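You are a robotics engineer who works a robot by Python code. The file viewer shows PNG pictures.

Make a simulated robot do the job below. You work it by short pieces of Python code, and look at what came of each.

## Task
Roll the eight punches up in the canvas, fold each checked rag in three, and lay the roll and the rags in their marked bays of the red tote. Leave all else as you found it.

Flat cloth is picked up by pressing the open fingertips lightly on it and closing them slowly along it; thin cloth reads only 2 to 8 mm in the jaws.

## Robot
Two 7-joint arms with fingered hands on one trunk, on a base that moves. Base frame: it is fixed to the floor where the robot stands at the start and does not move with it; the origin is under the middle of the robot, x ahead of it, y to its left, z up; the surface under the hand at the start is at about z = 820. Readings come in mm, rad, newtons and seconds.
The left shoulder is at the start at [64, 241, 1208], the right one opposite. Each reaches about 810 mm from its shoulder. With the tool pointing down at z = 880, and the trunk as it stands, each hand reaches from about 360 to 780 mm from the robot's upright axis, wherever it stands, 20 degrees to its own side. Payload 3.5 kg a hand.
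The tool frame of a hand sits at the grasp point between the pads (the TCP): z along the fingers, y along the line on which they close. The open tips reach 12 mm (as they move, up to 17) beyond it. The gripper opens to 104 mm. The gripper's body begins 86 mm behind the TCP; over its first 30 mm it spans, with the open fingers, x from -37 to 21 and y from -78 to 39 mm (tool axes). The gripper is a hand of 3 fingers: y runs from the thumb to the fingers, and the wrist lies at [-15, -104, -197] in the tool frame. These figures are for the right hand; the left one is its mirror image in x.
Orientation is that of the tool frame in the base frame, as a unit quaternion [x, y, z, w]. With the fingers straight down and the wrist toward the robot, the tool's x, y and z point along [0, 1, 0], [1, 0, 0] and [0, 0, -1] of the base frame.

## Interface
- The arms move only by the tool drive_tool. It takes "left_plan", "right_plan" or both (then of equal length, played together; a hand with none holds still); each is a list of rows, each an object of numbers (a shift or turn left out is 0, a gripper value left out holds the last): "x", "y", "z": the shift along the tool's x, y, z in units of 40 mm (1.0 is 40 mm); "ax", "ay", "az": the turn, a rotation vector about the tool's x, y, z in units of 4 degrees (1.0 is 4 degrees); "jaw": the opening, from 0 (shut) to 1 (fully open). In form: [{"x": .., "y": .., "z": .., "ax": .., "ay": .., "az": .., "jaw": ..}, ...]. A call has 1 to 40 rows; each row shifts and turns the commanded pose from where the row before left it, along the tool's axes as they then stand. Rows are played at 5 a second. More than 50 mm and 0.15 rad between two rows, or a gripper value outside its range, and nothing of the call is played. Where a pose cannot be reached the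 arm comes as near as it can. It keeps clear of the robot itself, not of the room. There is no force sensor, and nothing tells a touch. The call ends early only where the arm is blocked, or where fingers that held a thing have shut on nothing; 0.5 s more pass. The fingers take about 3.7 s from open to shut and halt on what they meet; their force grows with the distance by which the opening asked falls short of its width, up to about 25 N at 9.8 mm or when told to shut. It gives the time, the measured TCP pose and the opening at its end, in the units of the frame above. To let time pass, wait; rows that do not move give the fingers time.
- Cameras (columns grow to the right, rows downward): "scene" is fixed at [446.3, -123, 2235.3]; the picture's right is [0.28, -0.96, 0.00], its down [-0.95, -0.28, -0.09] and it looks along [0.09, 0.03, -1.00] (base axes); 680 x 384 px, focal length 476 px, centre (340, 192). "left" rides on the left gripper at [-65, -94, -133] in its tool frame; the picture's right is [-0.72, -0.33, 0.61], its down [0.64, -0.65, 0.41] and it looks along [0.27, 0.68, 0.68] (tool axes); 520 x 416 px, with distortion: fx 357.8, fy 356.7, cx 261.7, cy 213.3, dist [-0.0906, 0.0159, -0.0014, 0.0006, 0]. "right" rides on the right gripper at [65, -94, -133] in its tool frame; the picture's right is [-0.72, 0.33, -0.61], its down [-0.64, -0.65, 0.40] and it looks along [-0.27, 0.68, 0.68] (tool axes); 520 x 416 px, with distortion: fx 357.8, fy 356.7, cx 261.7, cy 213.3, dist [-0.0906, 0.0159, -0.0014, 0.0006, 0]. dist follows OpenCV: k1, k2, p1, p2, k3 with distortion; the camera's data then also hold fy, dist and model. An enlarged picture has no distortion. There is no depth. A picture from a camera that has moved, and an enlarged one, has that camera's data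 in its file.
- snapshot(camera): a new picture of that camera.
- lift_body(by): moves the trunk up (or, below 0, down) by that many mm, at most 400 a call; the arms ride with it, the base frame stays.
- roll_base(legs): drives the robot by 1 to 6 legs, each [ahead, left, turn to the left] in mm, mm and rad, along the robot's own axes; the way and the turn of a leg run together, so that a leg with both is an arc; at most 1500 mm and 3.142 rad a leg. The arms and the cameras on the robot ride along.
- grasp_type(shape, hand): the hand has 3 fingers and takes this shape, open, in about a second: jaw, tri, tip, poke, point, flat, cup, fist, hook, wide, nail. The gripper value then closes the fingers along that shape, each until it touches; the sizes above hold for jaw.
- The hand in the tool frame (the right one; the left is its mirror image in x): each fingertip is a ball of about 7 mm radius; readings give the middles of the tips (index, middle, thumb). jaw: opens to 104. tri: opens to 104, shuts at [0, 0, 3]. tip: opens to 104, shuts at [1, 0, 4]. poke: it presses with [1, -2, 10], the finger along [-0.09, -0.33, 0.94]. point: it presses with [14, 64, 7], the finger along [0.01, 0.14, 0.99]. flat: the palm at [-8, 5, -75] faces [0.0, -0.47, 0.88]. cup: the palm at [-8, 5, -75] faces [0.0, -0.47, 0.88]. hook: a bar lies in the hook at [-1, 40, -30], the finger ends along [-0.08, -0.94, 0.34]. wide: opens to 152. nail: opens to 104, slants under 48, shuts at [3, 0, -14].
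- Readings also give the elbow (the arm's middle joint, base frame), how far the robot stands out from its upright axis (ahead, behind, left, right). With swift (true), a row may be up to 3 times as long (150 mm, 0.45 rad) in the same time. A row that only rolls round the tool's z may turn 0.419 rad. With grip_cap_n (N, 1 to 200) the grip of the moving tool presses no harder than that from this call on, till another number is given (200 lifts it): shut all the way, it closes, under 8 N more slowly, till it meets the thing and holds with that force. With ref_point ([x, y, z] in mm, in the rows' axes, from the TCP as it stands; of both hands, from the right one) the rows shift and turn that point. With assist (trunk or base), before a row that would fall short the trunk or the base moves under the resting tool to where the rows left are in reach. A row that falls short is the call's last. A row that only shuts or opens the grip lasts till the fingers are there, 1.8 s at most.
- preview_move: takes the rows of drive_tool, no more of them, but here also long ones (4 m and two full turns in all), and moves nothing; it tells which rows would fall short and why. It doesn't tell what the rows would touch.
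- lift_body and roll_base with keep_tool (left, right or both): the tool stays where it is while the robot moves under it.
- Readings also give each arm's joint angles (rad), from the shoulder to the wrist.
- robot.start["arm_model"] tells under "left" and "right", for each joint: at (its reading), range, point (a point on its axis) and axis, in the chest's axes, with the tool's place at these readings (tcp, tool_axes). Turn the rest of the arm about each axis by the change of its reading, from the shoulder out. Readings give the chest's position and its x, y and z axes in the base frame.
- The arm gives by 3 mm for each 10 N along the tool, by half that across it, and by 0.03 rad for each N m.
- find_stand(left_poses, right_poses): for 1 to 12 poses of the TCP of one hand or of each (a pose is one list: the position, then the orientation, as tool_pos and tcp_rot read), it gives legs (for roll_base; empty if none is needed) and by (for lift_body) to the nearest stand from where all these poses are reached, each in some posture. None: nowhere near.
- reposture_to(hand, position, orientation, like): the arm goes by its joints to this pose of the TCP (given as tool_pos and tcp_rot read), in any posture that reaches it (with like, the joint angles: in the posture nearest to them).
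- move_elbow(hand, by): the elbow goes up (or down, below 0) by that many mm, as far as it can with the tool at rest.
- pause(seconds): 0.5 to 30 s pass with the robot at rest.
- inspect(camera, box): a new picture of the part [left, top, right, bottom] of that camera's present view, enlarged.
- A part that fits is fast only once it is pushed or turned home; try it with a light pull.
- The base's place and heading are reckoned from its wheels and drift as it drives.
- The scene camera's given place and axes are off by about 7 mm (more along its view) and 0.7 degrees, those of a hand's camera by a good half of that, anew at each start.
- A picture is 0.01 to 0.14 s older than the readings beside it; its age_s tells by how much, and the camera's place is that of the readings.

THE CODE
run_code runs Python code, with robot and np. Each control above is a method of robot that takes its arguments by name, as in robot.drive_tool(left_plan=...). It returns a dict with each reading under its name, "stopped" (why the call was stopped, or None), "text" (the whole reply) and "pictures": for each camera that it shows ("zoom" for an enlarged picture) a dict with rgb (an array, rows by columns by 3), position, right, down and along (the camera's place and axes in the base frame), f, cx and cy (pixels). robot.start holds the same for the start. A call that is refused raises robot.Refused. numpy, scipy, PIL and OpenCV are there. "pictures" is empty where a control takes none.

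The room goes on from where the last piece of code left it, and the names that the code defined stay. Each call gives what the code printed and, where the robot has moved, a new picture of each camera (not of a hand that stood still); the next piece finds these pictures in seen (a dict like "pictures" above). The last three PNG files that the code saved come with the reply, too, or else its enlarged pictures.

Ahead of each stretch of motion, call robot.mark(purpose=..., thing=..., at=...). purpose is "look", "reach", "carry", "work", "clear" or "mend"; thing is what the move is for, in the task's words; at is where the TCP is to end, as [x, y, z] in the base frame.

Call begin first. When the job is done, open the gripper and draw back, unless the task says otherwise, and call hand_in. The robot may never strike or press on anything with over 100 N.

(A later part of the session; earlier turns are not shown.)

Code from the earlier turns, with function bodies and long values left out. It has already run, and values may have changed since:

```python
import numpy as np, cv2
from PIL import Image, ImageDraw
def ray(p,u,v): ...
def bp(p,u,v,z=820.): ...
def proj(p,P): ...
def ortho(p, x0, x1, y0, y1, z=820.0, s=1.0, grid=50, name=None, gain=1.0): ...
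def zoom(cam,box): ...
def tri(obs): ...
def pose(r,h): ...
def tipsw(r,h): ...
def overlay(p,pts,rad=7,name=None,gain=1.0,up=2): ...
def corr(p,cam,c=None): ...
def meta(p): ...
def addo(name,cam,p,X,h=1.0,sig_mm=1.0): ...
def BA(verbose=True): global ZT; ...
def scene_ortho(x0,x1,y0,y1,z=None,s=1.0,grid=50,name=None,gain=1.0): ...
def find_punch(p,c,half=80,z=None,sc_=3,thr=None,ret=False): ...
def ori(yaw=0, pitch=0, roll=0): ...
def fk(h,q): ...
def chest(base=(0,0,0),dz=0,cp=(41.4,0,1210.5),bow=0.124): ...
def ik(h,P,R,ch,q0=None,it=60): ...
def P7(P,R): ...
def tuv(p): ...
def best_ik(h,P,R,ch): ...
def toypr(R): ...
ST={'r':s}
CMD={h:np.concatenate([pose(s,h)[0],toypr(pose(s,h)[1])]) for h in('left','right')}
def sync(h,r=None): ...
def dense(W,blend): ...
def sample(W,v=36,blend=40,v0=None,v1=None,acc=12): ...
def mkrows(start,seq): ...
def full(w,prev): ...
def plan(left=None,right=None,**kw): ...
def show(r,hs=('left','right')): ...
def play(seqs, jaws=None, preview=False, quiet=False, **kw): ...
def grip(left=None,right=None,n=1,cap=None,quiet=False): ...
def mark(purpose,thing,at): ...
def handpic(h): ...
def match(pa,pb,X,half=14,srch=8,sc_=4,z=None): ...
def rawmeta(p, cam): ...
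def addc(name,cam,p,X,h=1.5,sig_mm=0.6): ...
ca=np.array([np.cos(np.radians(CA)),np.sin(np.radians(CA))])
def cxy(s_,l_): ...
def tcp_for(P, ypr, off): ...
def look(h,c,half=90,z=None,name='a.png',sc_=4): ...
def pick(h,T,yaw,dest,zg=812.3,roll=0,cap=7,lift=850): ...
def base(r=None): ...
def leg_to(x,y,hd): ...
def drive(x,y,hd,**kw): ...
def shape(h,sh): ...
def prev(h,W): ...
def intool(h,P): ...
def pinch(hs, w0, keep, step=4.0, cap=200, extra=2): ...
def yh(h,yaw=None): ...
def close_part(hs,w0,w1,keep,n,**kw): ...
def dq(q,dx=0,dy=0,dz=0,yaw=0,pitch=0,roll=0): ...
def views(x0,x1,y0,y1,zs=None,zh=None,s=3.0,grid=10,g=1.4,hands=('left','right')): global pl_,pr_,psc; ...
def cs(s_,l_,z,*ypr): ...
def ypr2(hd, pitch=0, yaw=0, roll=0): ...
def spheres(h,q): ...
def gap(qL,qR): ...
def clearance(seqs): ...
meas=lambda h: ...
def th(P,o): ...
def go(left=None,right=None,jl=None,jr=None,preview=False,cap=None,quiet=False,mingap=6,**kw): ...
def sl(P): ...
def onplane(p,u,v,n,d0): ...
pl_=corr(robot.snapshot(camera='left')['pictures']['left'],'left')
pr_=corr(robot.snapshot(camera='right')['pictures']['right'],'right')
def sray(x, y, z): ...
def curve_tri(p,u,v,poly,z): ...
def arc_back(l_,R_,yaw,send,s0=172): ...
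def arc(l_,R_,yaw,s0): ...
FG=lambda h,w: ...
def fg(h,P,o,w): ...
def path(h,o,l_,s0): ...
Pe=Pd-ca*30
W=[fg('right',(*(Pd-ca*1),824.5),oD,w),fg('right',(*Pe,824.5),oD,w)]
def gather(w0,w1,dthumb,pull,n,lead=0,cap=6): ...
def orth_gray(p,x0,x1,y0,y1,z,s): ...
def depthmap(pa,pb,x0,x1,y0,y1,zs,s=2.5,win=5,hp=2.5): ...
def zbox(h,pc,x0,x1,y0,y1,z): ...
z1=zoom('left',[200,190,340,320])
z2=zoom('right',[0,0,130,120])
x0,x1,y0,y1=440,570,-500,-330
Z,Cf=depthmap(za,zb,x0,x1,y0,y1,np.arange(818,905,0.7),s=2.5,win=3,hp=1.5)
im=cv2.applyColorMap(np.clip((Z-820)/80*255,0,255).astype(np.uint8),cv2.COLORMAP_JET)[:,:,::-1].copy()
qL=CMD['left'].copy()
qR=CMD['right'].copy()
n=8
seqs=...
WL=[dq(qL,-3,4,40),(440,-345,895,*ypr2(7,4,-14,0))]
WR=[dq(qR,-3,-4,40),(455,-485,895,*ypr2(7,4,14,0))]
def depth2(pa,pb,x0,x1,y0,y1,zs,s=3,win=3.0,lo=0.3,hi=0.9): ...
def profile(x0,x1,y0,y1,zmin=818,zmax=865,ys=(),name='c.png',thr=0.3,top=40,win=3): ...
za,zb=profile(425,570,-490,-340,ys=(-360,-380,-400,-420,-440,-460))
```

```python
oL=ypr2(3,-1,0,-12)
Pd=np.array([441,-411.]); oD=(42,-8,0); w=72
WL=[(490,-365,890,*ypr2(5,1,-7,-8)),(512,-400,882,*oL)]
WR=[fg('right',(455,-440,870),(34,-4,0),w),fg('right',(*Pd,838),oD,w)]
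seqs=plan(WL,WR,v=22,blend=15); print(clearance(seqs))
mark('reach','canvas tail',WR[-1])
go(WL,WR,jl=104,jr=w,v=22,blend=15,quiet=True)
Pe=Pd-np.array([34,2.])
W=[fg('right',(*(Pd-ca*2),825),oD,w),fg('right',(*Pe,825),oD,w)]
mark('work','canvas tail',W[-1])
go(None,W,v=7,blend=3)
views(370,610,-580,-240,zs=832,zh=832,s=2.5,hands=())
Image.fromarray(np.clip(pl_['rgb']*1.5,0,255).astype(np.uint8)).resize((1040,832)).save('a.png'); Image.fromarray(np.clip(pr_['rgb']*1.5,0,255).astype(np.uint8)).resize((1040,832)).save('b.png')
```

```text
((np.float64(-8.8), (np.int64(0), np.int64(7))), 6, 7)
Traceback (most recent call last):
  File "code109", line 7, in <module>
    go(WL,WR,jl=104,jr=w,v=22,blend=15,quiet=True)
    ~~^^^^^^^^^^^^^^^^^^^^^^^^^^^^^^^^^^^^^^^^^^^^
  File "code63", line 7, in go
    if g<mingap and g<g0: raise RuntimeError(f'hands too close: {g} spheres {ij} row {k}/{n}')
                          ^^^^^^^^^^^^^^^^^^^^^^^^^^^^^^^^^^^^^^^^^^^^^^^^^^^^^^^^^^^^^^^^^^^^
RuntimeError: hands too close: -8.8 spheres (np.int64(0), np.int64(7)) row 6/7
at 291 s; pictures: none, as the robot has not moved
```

```python
WL=[(485,-340,888,*ypr2(5,0,-7,-10)),(515,-350,882,*ypr2(3,-4,0,-16))]
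seqs=plan(WL,WR,v=22,blend=15); print(clearance(seqs))
mark('reach','canvas tail',WR[-1])
go(WL,WR,jl=104,jr=w,v=22,blend=15,quiet=True)
Pe=Pd-np.array([34,2.])
W=[fg('right',(*(Pd-ca*2),825),oD,w),fg('right',(*Pe,825),oD,w)]
mark('work','canvas tail',W[-1])
go(None,W,v=7,blend=3)
views(370,610,-580,-240,zs=832,zh=832,s=2.5,hands=())
Image.fromarray(np.clip(pl_['rgb']*1.5,0,255).astype(np.uint8)).resize((1040,832)).save('a.png'); Image.fromarray(np.clip(pr_['rgb']*1.5,0,255).astype(np.uint8)).resize((1040,832)).save('b.png')
```

```text
((np.float64(22.1), (np.int64(0), np.int64(0))), 0, 7)
R t 294.7 pos [ 376.6 -439.1  837.2] ypr [41.8 -7.2 -0.2] err [2.6 0.2 2.7] w 70.2 el [321.0, -776.0, 987.0] q [0.77, 0.44, -1.3, 2.18, 0.38, -1.52, 0.84]
[ 433.3 -379.3 1034.1] [ 271.9 -441.7  985.1]
at 295 s; pictures: scene, right, left, c.png, a.png, b.png
```

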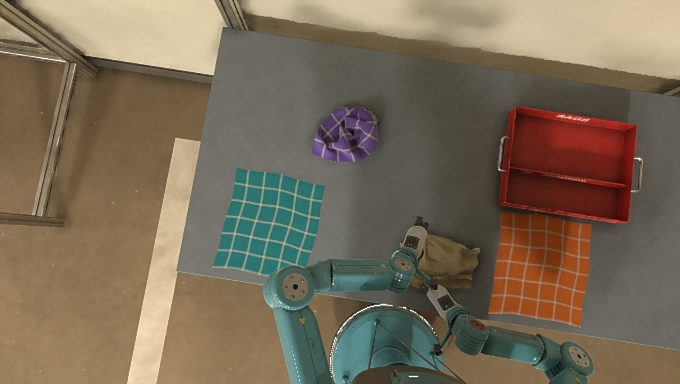

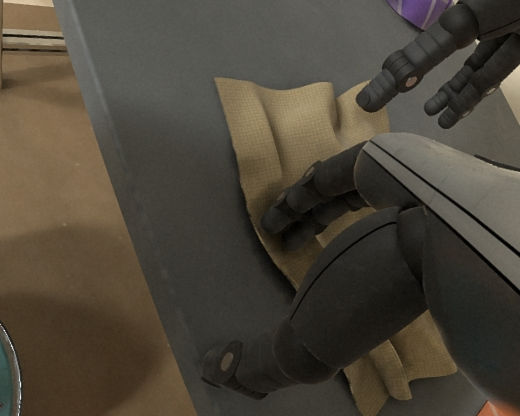

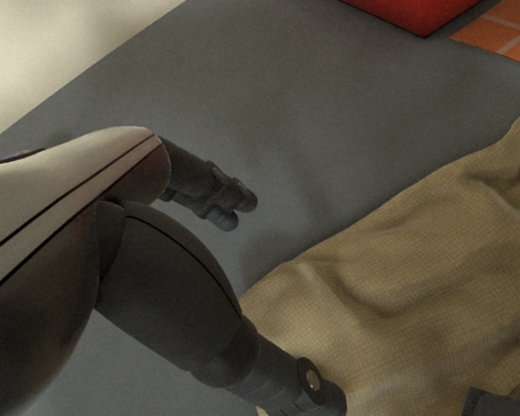

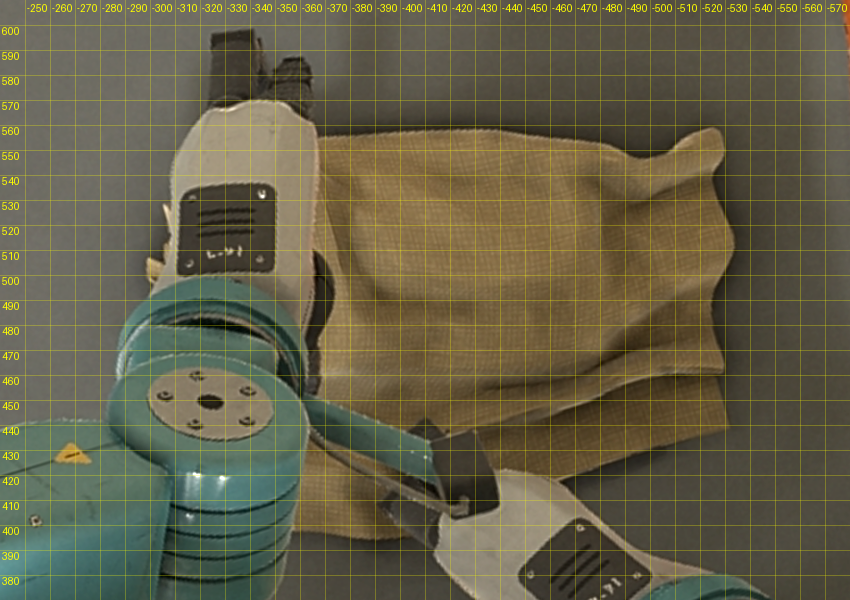

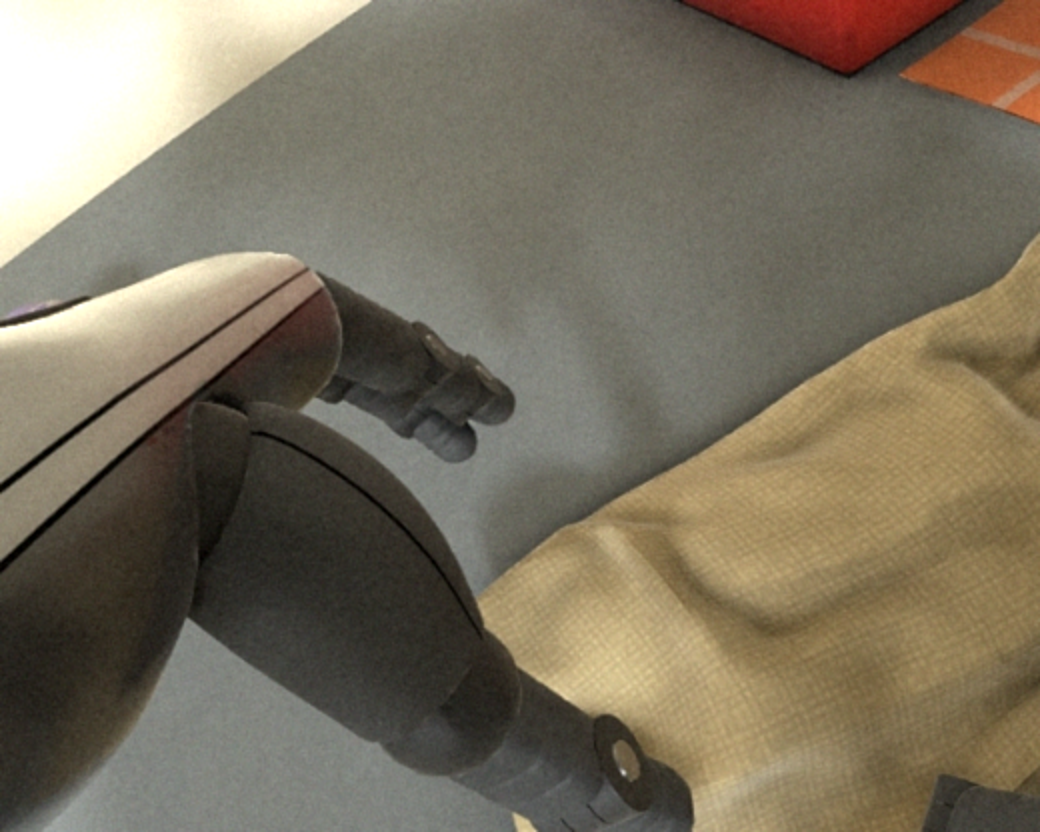

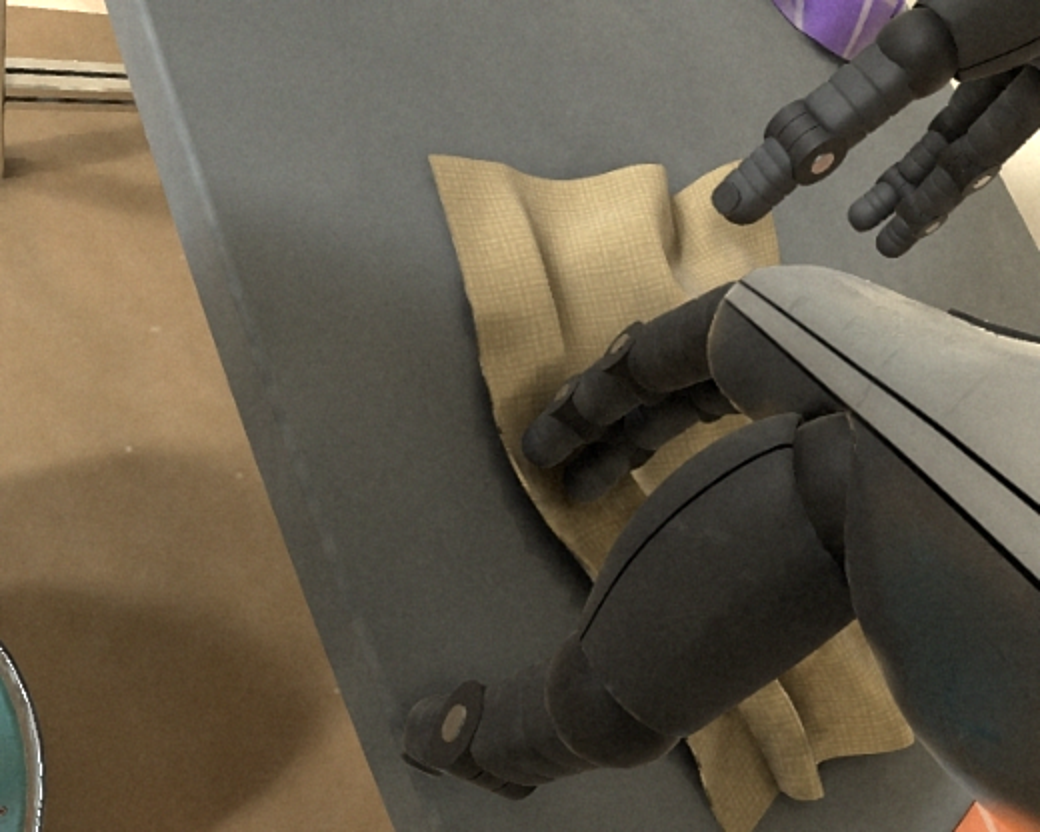

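```python
oL=ypr2(3,0.5,0,-11); oR=(28,0,10)
BL=np.array([513,-407,833.6,*oL]); AR=np.array([548,-513,875,*oR])
print(gap(BL,AR),gap(BL,dq(AR,0,0,-38)),gap(dq(BL,-22),dq(AR,-30,8,0)))
qR=CMD['right'].copy()
WR=[dq(qR,2,-4,25),(470,-515,885,34,-3,6),(530,-516,885,*oR),AR]
WL=[dq(CMD['left'],0,-2,0),dq(CMD['left'],0,-15,-2),(514,-400,872,*oL),(513,-407,850,*oL)]
seqs=plan(WL,WR,v=28,blend=15); print(clearance(seqs))
mark('reach','canvas roll',BL)
go(WL,WR,jr={3:44},v=28,blend=15,v1=8,quiet=True)
go([BL],None,v=9)
views(400,620,-580,-280,zs=838,zh=838,s=3,hands=('right',))
Image.fromarray(np.clip(pl_['rgb']*1.5,0,255).astype(np.uint8)).resize((1040,832)).save('a.png')
print(tipsw(ST['r'],'left'))
```

```text
(np.float64(43.9), (np.int64(0), np.int64(0))) (np.float64(33.3), (np.int64(0), np.int64(0))) (np.float64(35.3), (np.int64(0), np.int64(0)))
((np.float64(37.3), (np.int64(0), np.int64(0))), 9, 10)
L t 298.3 pos [ 513.1 -407.2  835.1] ypr [  3.1   0.6 -11.1] err [ 0.1 -0.2  1.5] w 96.4 el [357.0, -118.0, 1157.0] q [1.56, 0.31, -2.05, 1.82, 0.52, -1.04, 1.99]
[ 420.7 -448.9  976.3] [ 442.2 -522.4 1021.6]
[[ 571.5 -411.   833.9]
 [ 571.  -393.8  829.5]
 [ 454.9 -410.5  833.7]]
at 299 s; pictures: scene, right, left, c.png, b.png, a.png
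```

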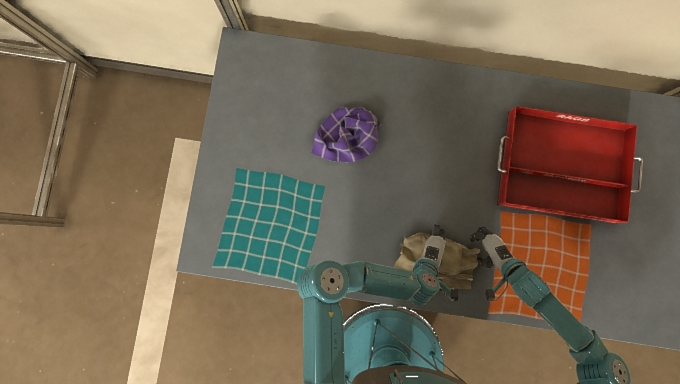

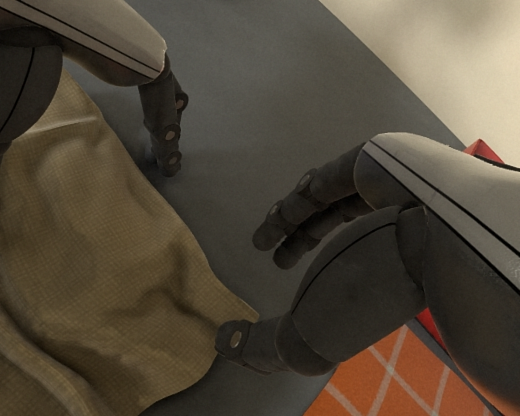

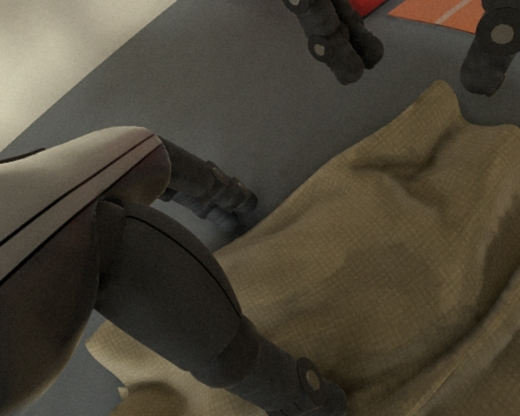

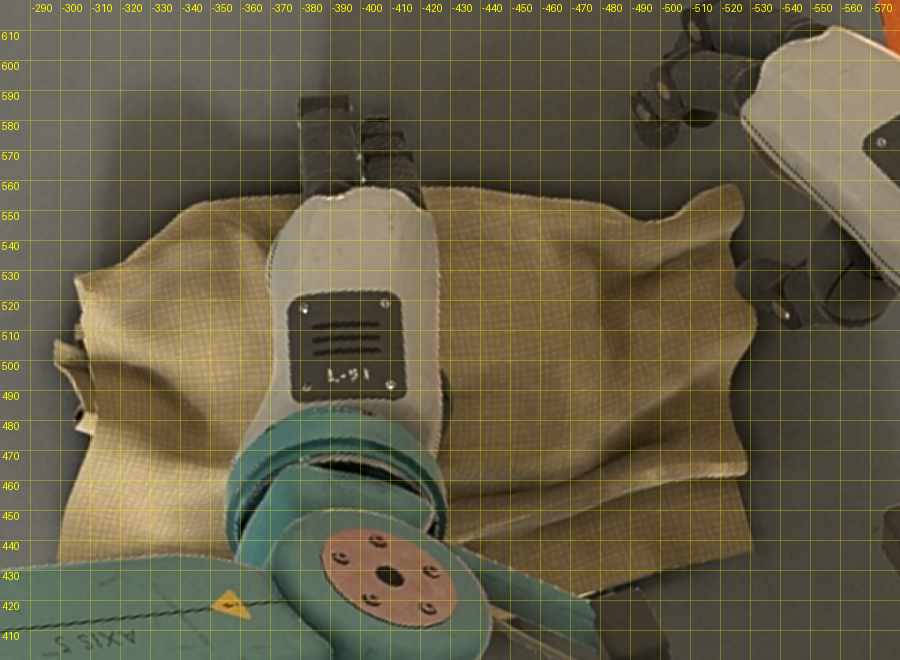

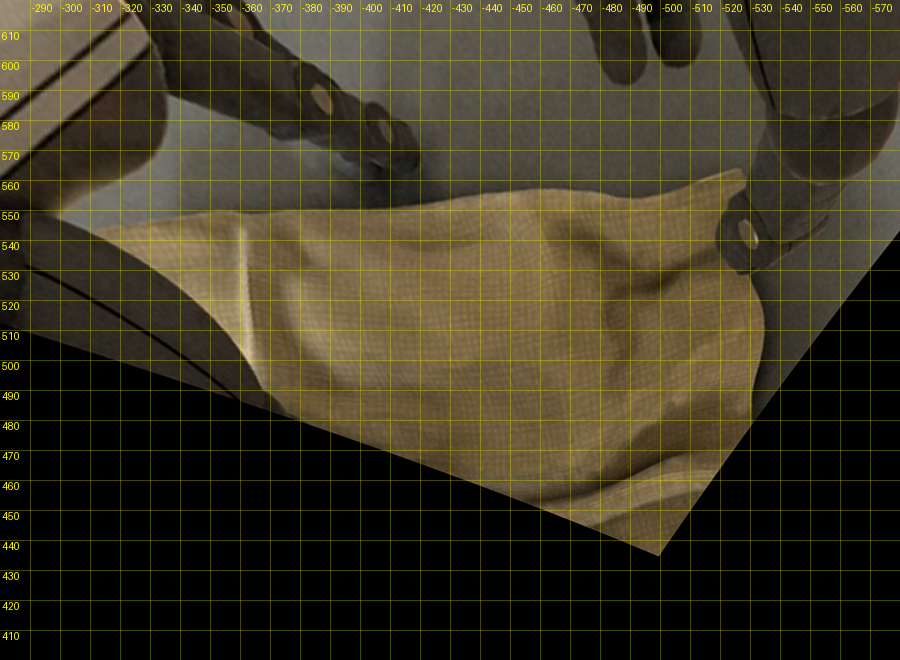

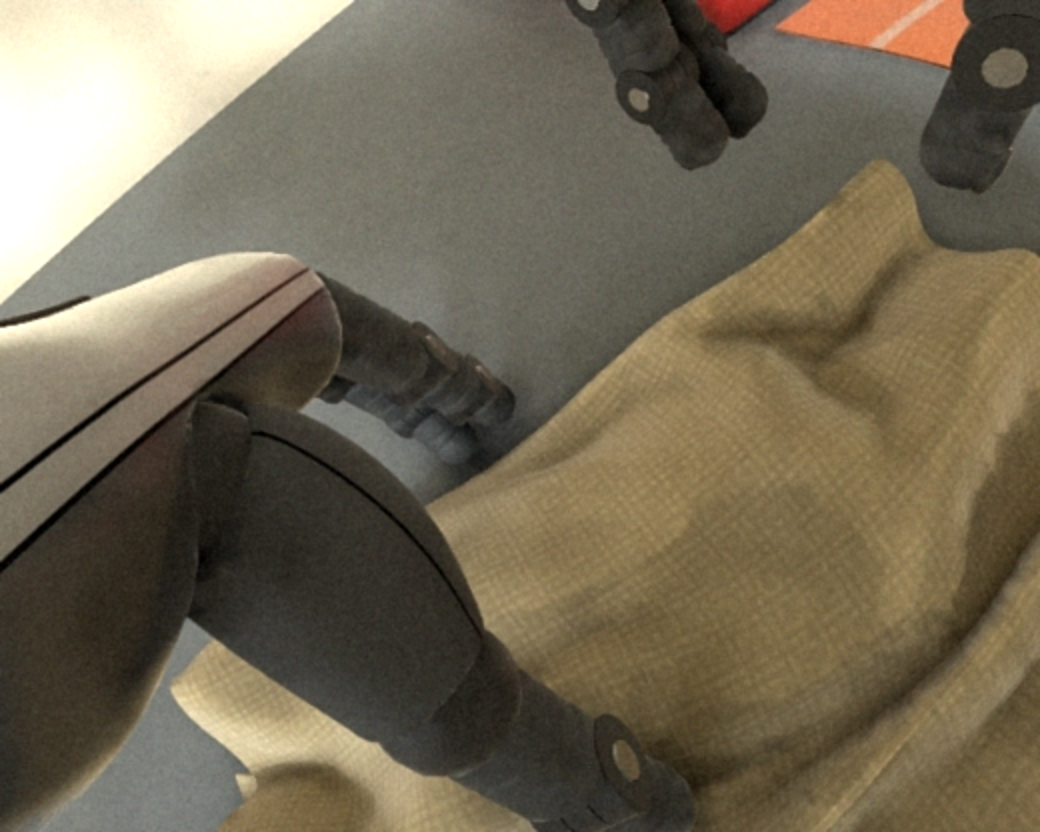

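```python
oL=ypr2(3,2,0,-7)
BL=np.array([509,-407,832.6,*oL]); AR=np.array([546,-505,839,25,0,8])
print(gap(BL,AR))
mark('reach','canvas roll',AR)
go([BL],[AR],jl={1:86},jr={0:32},v=10,cap=8,quiet=True)
grip(right=0,n=2,cap=18)
grip(left=52,n=3,cap=5)
views(400,620,-580,-280,zs=838,zh=838,s=3,hands=())
Image.fromarray(np.clip(pl_['rgb']*1.5,0,255).astype(np.uint8)).resize((1040,832)).save('a.png'); Image.fromarray(np.clip(pr_['rgb']*1.5,0,255).astype(np.uint8)).resize((1040,832)).save('b.png')
print(tipsw(ST['r'],'left'),ST['r']['right_fingertips'])
```

```text
(np.float64(10.5), (np.int64(0), np.int64(0)))
R t 302.0 pos [ 546.6 -505.2  839. ] ypr [25.1  0.1  8.1] err [ 0.6 -0.2  0. ] w 0.0 el [323.0, -826.0, 1014.0] q [0.79, 0.6, -1.01, 1.84, 0.56, -1.12, 0.76]
L t 302.8 pos [ 509.3 -406.4  834. ] ypr [ 3.   2.2 -7. ] err [0.3 0.6 1.4] w 81.2 el [361.0, -129.0, 1157.0] q [1.56, 0.27, -2.06, 1.82, 0.52, -1.13, 1.99]
[ 413.6 -458.7  969.7] [ 437.9 -503.6  984.1]
[[ 555.2 -410.6  832. ]
 [ 556.3 -393.3  830.2]
 [ 461.6 -410.   828.8]] [[5.4, 5.1, 5.6], [-12.8, 1.6, 5.1], [-0.4, -5.4, 4.0]]
at 303 s; pictures: scene, right, left, c.png, a.png, b.png
```

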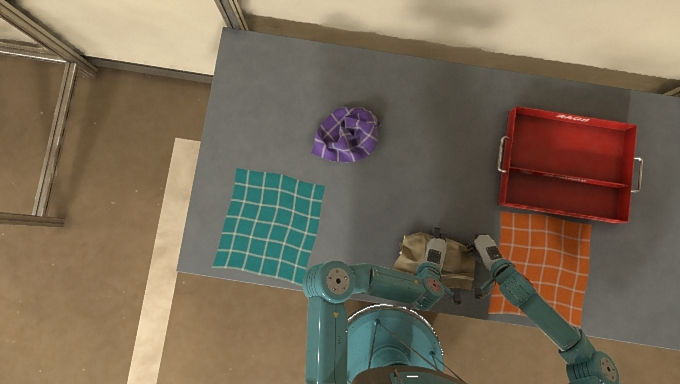

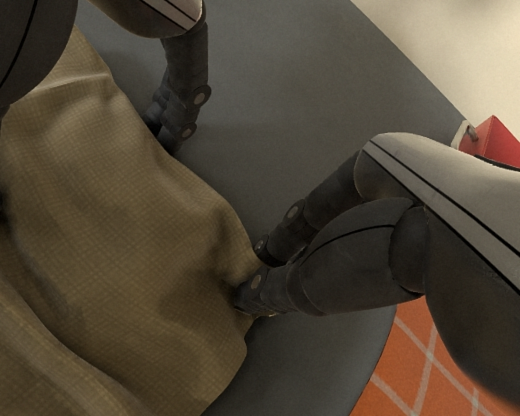

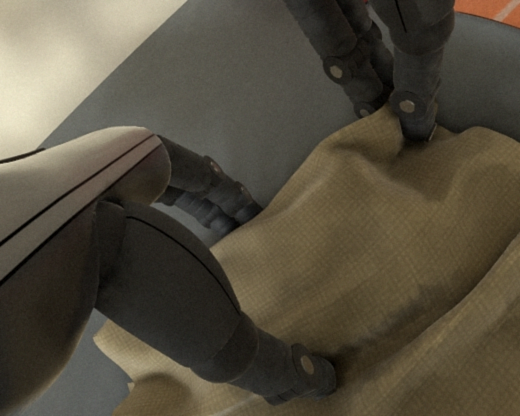

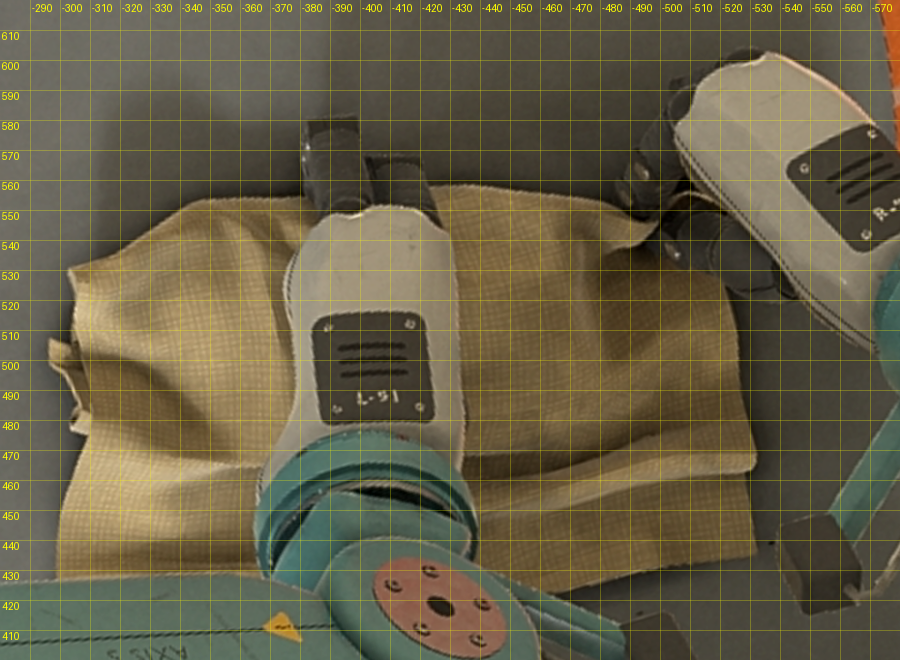

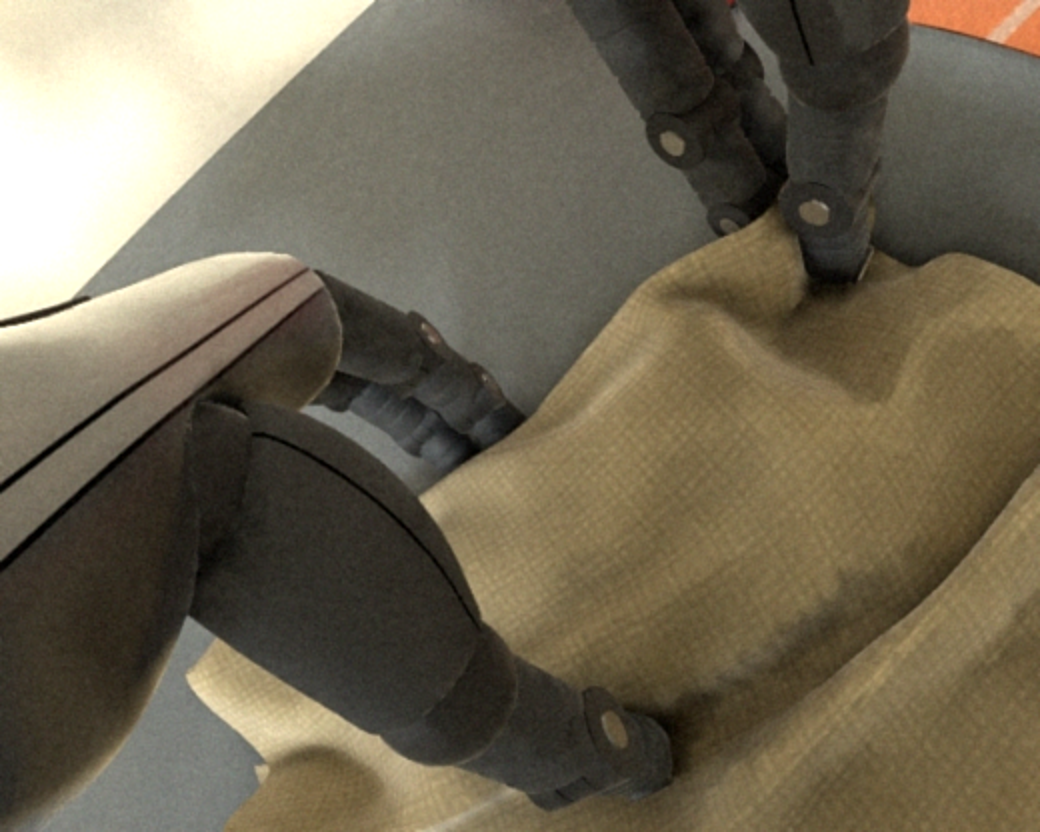

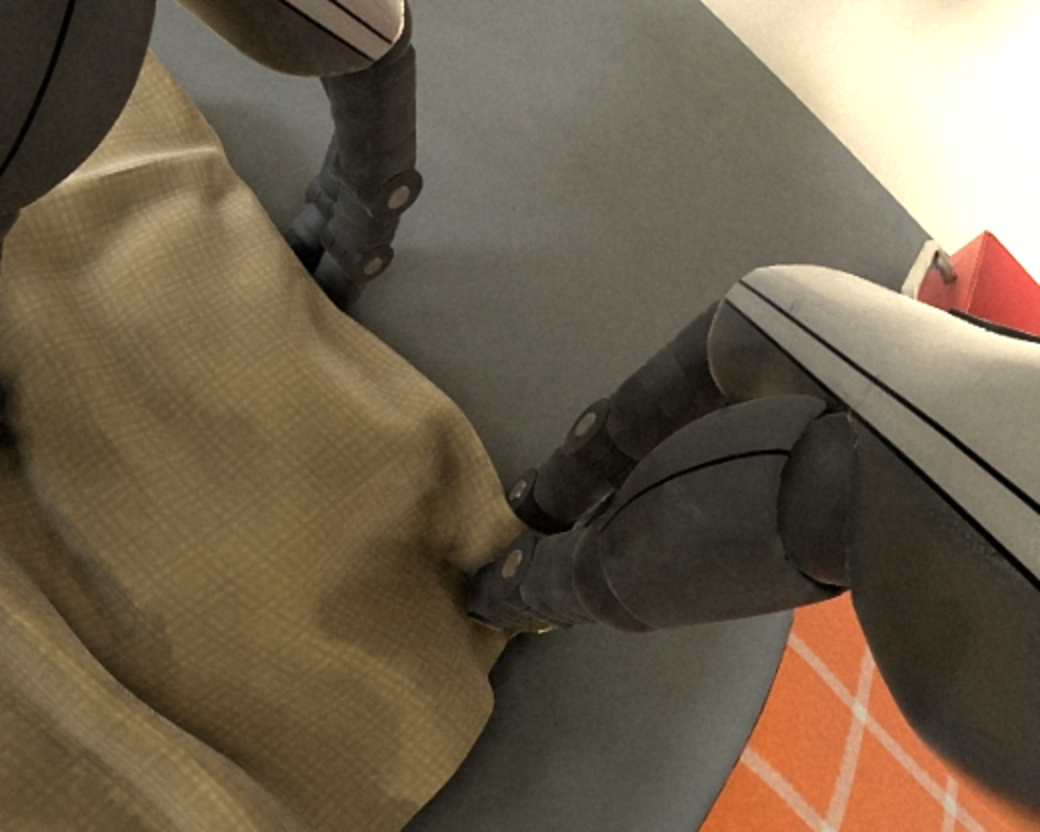

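```python
qR=CMD['right'].copy()
W=[dq(qR,-4,0,16,4,0,2),dq(qR,-14,1,30,8,0,4)]
mark('work','canvas roll',W[-1])
go(None,W,v=5,blend=8,v0=4)
r=grip(left=50,n=4)
views(400,620,-580,-280,zs=838,zh=838,s=3,hands=())
Image.fromarray(np.clip(pl_['rgb']*1.5,0,255).astype(np.uint8)).resize((1040,832)).save('a.png'); Image.fromarray(np.clip(pr_['rgb']*1.5,0,255).astype(np.uint8)).resize((1040,832)).save('b.png')
print(tipsw(ST['r'],'left'),ST['r']['right_fingertips'])
```

```text
R t 305.0 pos [ 532.5 -504.2  869.1] ypr [33.2  0.3 11.7] err [ 0.5 -0.2  0.1] w 0.0 el [326.0, -843.0, 1030.0] q [0.83, 0.67, -0.98, 1.9, 0.78, -1.08, 0.61]
L t 306.0 pos [ 509.  -406.8  834.3] ypr [ 2.8  2.2 -7.1] err [0.  0.2 1.7] w 81.2 el [361.0, -129.0, 1157.0] q [1.56, 0.27, -2.06, 1.83, 0.52, -1.13, 1.99]
[ 413.2 -458.8  970.1] [ 429.5 -525.6 1016.3]
[[ 554.1 -411.1  832.9]
 [ 555.7 -394.6  831.3]
 [ 462.8 -408.8  828.3]] [[5.1, 6.3, 4.9], [-12.8, 1.6, 5.1], [-0.4, -5.4, 4.0]]
at 306 s; pictures: scene, right, c.png, a.png, b.png
```

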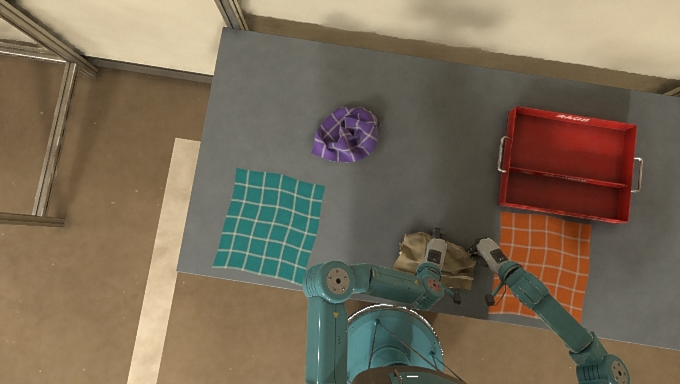

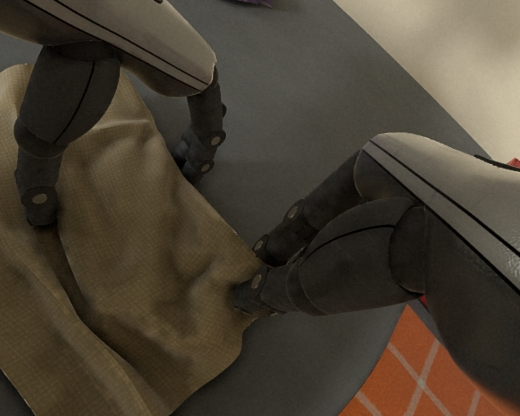

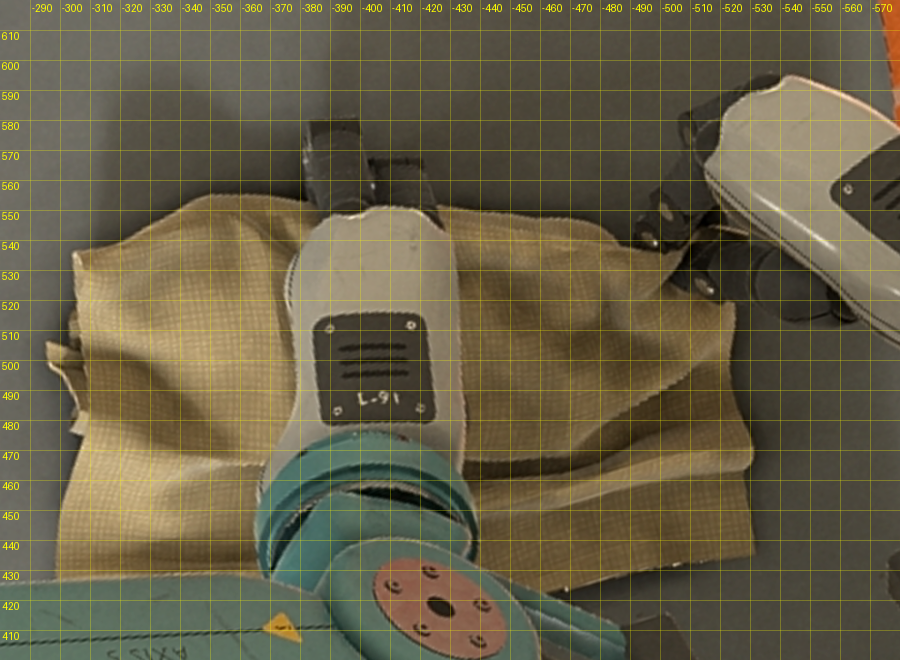

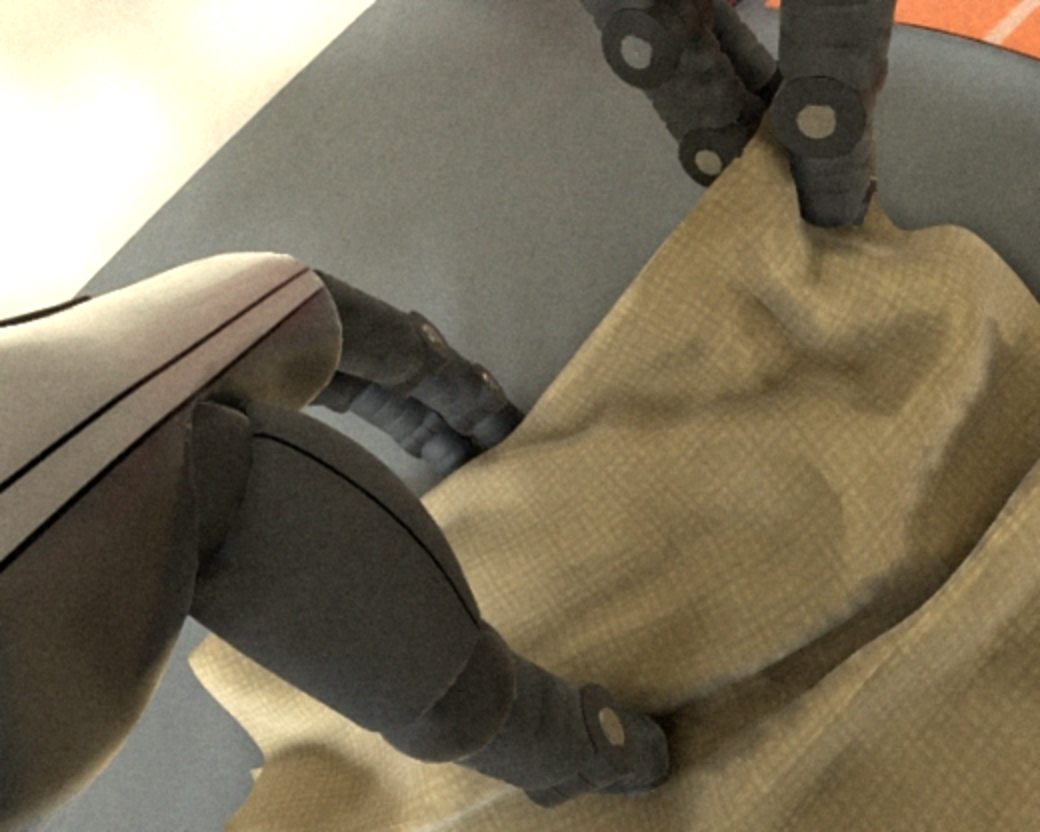

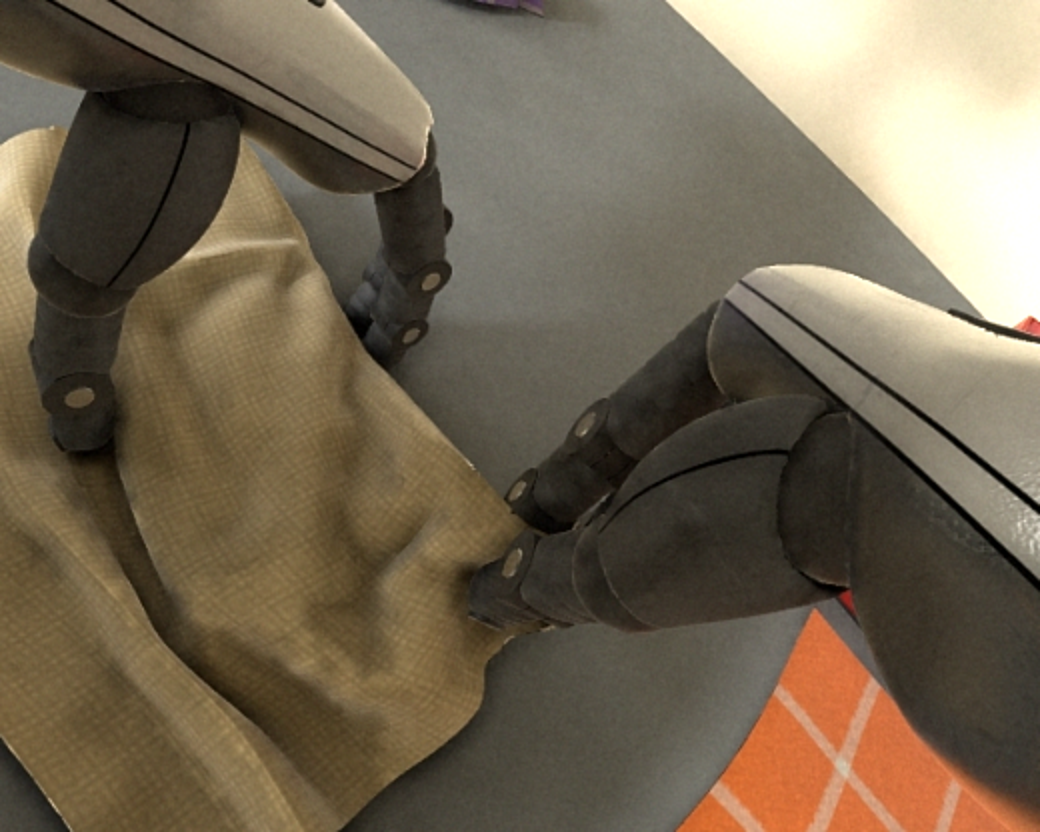

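```python
qR=CMD['right'].copy()
grip(left=50,n=2,cap=14)
W=[dq(qR,-10,4,12,2,0,2)]
go(None,W,v=4,v0=4)
r=grip(left=50,n=4)
views(400,620,-580,-280,zs=838,zh=838,s=3,hands=())
Image.fromarray(np.clip(pl_['rgb']*1.5,0,255).astype(np.uint8)).resize((1040,832)).save('a.png'); Image.fromarray(np.clip(pr_['rgb']*1.5,0,255).astype(np.uint8)).resize((1040,832)).save('b.png')
print(tipsw(ST['r'],'left'),ST['r']['right_fingertips'])
```

```text
L t 307.2 pos [ 509.  -406.9  834.5] ypr [ 2.8  2.3 -7.1] err [0.  0.1 1.9] w 79.2 el [361.0, -129.0, 1157.0] q [1.56, 0.27, -2.06, 1.83, 0.51, -1.13, 1.99]
R t 308.7 pos [ 522.5 -499.5  879.7] ypr [35. -0. 14.] err [ 0.5  0.5 -1.3] w 0.0 el [326.0, -846.0, 1032.0] q [0.84, 0.68, -0.97, 1.92, 0.84, -1.08, 0.59]
L t 309.6 pos [ 508.9 -407.9  836. ] ypr [ 2.5  2.3 -7.2] err [-0.1 -0.9  3.4] w 78.0 el [362.0, -129.0, 1158.0] q [1.57, 0.27, -2.06, 1.83, 0.51, -1.13, 1.98]
[ 412.4 -459.   971.7] [ 424.6 -529.  1028.9]
[[ 553.  -413.4  834.9]
 [ 554.8 -396.4  833.2]
 [ 463.1 -409.4  830.9]] [[5.8, 6.2, 5.6], [-12.8, 1.6, 5.1], [0.2, -5.2, 4.5]]
at 310 s; pictures: scene, right, left, c.png, a.png, b.png
```

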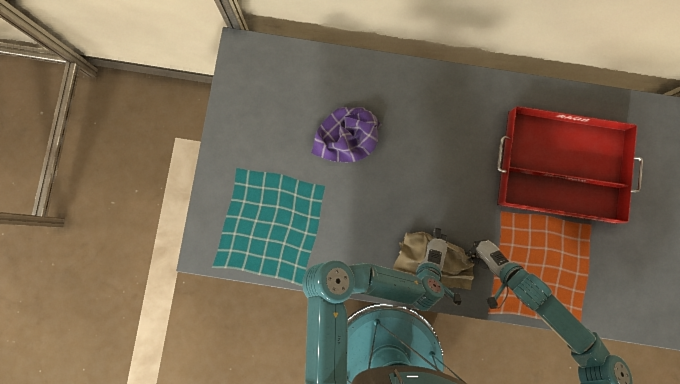

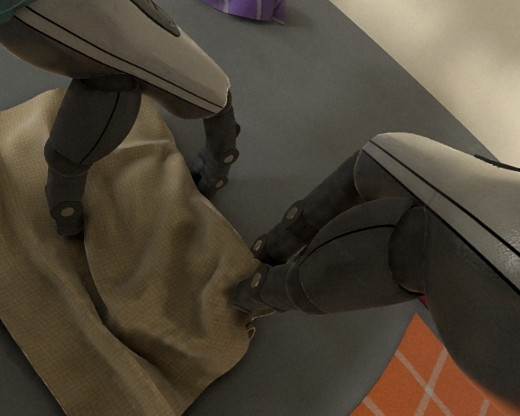

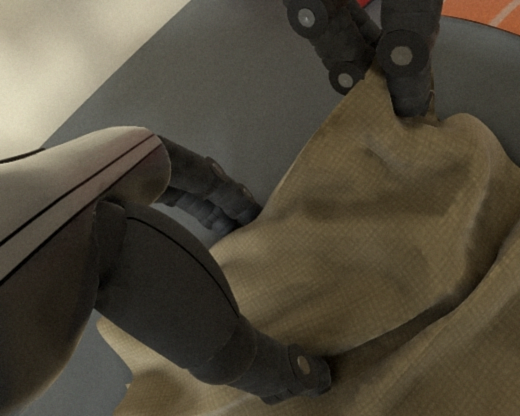

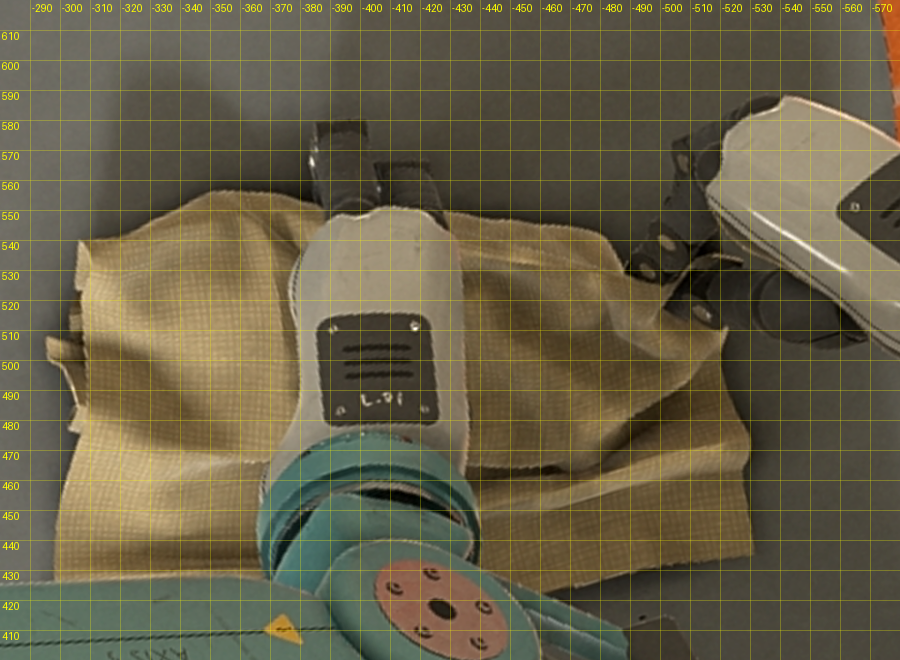

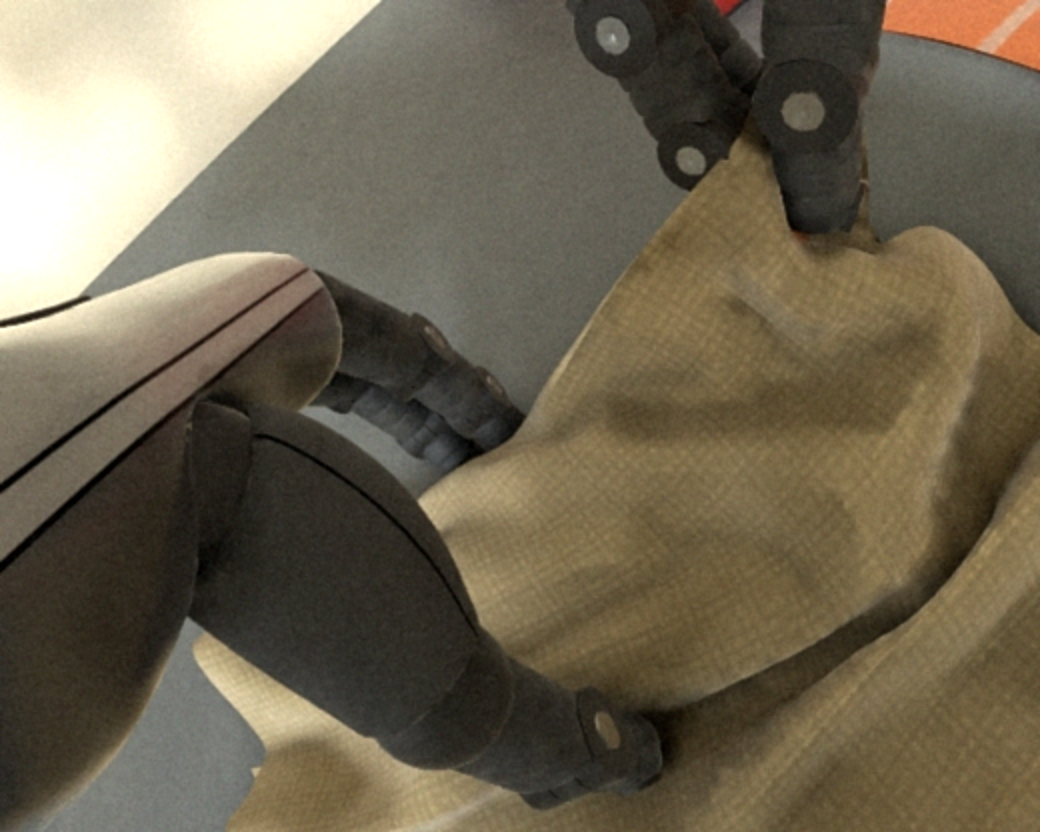

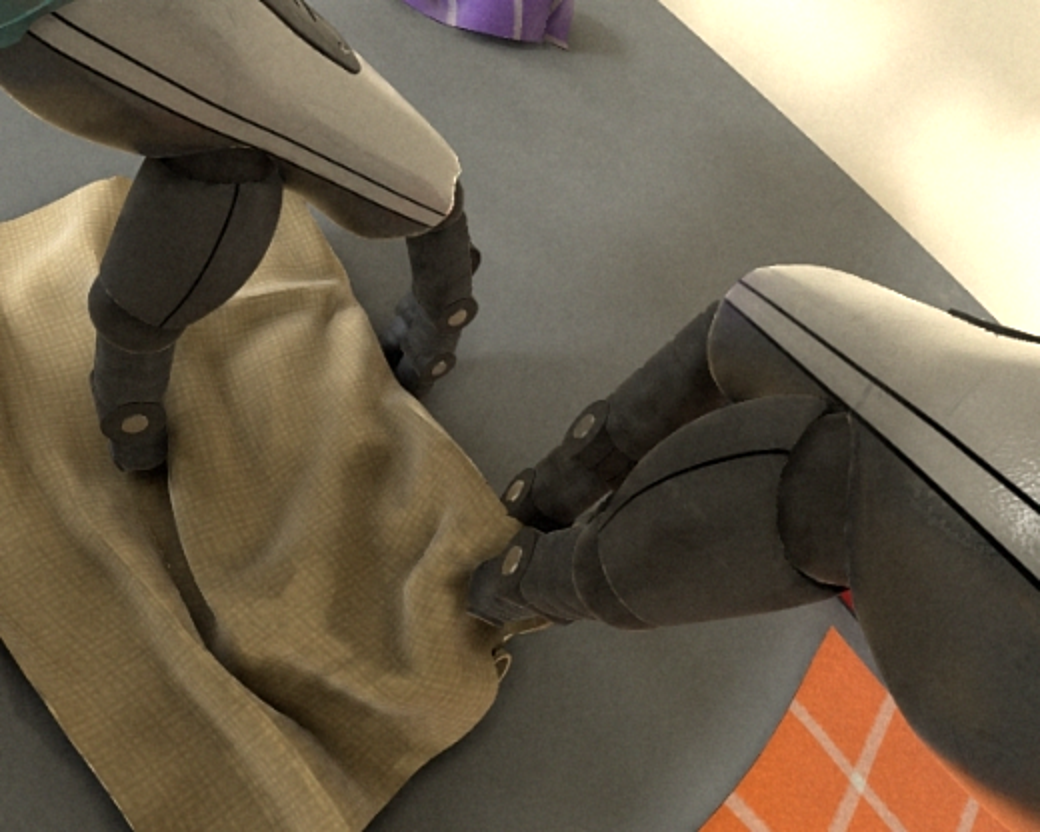

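```python
qR=CMD['right'].copy(); qL=CMD['left'].copy()
n=5
play({'left':np.array([dq(qL,2*k/n) for k in range(1,n+1)]),'right':np.array([dq(qR,-4*k/n,2*k/n,-8*min(1,k/2)) for k in range(1,n+1)])},{'left':{0:88}})
views(400,620,-580,-280,zs=838,zh=838,s=3,hands=())
Image.fromarray(np.clip(pl_['rgb']*1.5,0,255).astype(np.uint8)).resize((1040,832)).save('a.png'); Image.fromarray(np.clip(pr_['rgb']*1.5,0,255).astype(np.uint8)).resize((1040,832)).save('b.png')
print(tipsw(ST['r'],'left'),ST['r']['right_fingertips'])
```

```text
L t 311.6 pos [ 509.8 -406.8  834.2] ypr [ 3.   2.  -6.9] err [-1.2  0.2  1.6] w 87.2 el [362.0, -130.0, 1157.0] q [1.56, 0.26, -2.06, 1.82, 0.52, -1.13, 1.98]
R t 311.6 pos [ 518.9 -498.1  873.1] ypr [35.2  0.1 14. ] err [ 0.9 -0.1  0.1] w 0.0 el [323.0, -846.1, 1029.0] q [0.82, 0.68, -0.98, 1.92, 0.83, -1.07, 0.59]
[ 414.8 -458.8  970. ] [ 420.4 -527.8 1022.3]
[[ 556.5 -410.7  831.8]
 [ 557.1 -394.2  831. ]
 [ 463.2 -409.   828.1]] [[5.8, 6.2, 5.6], [-12.8, 1.6, 5.1], [0.2, -5.2, 4.5]]
at 312 s; pictures: scene, right, left, c.png, a.png, b.png
```

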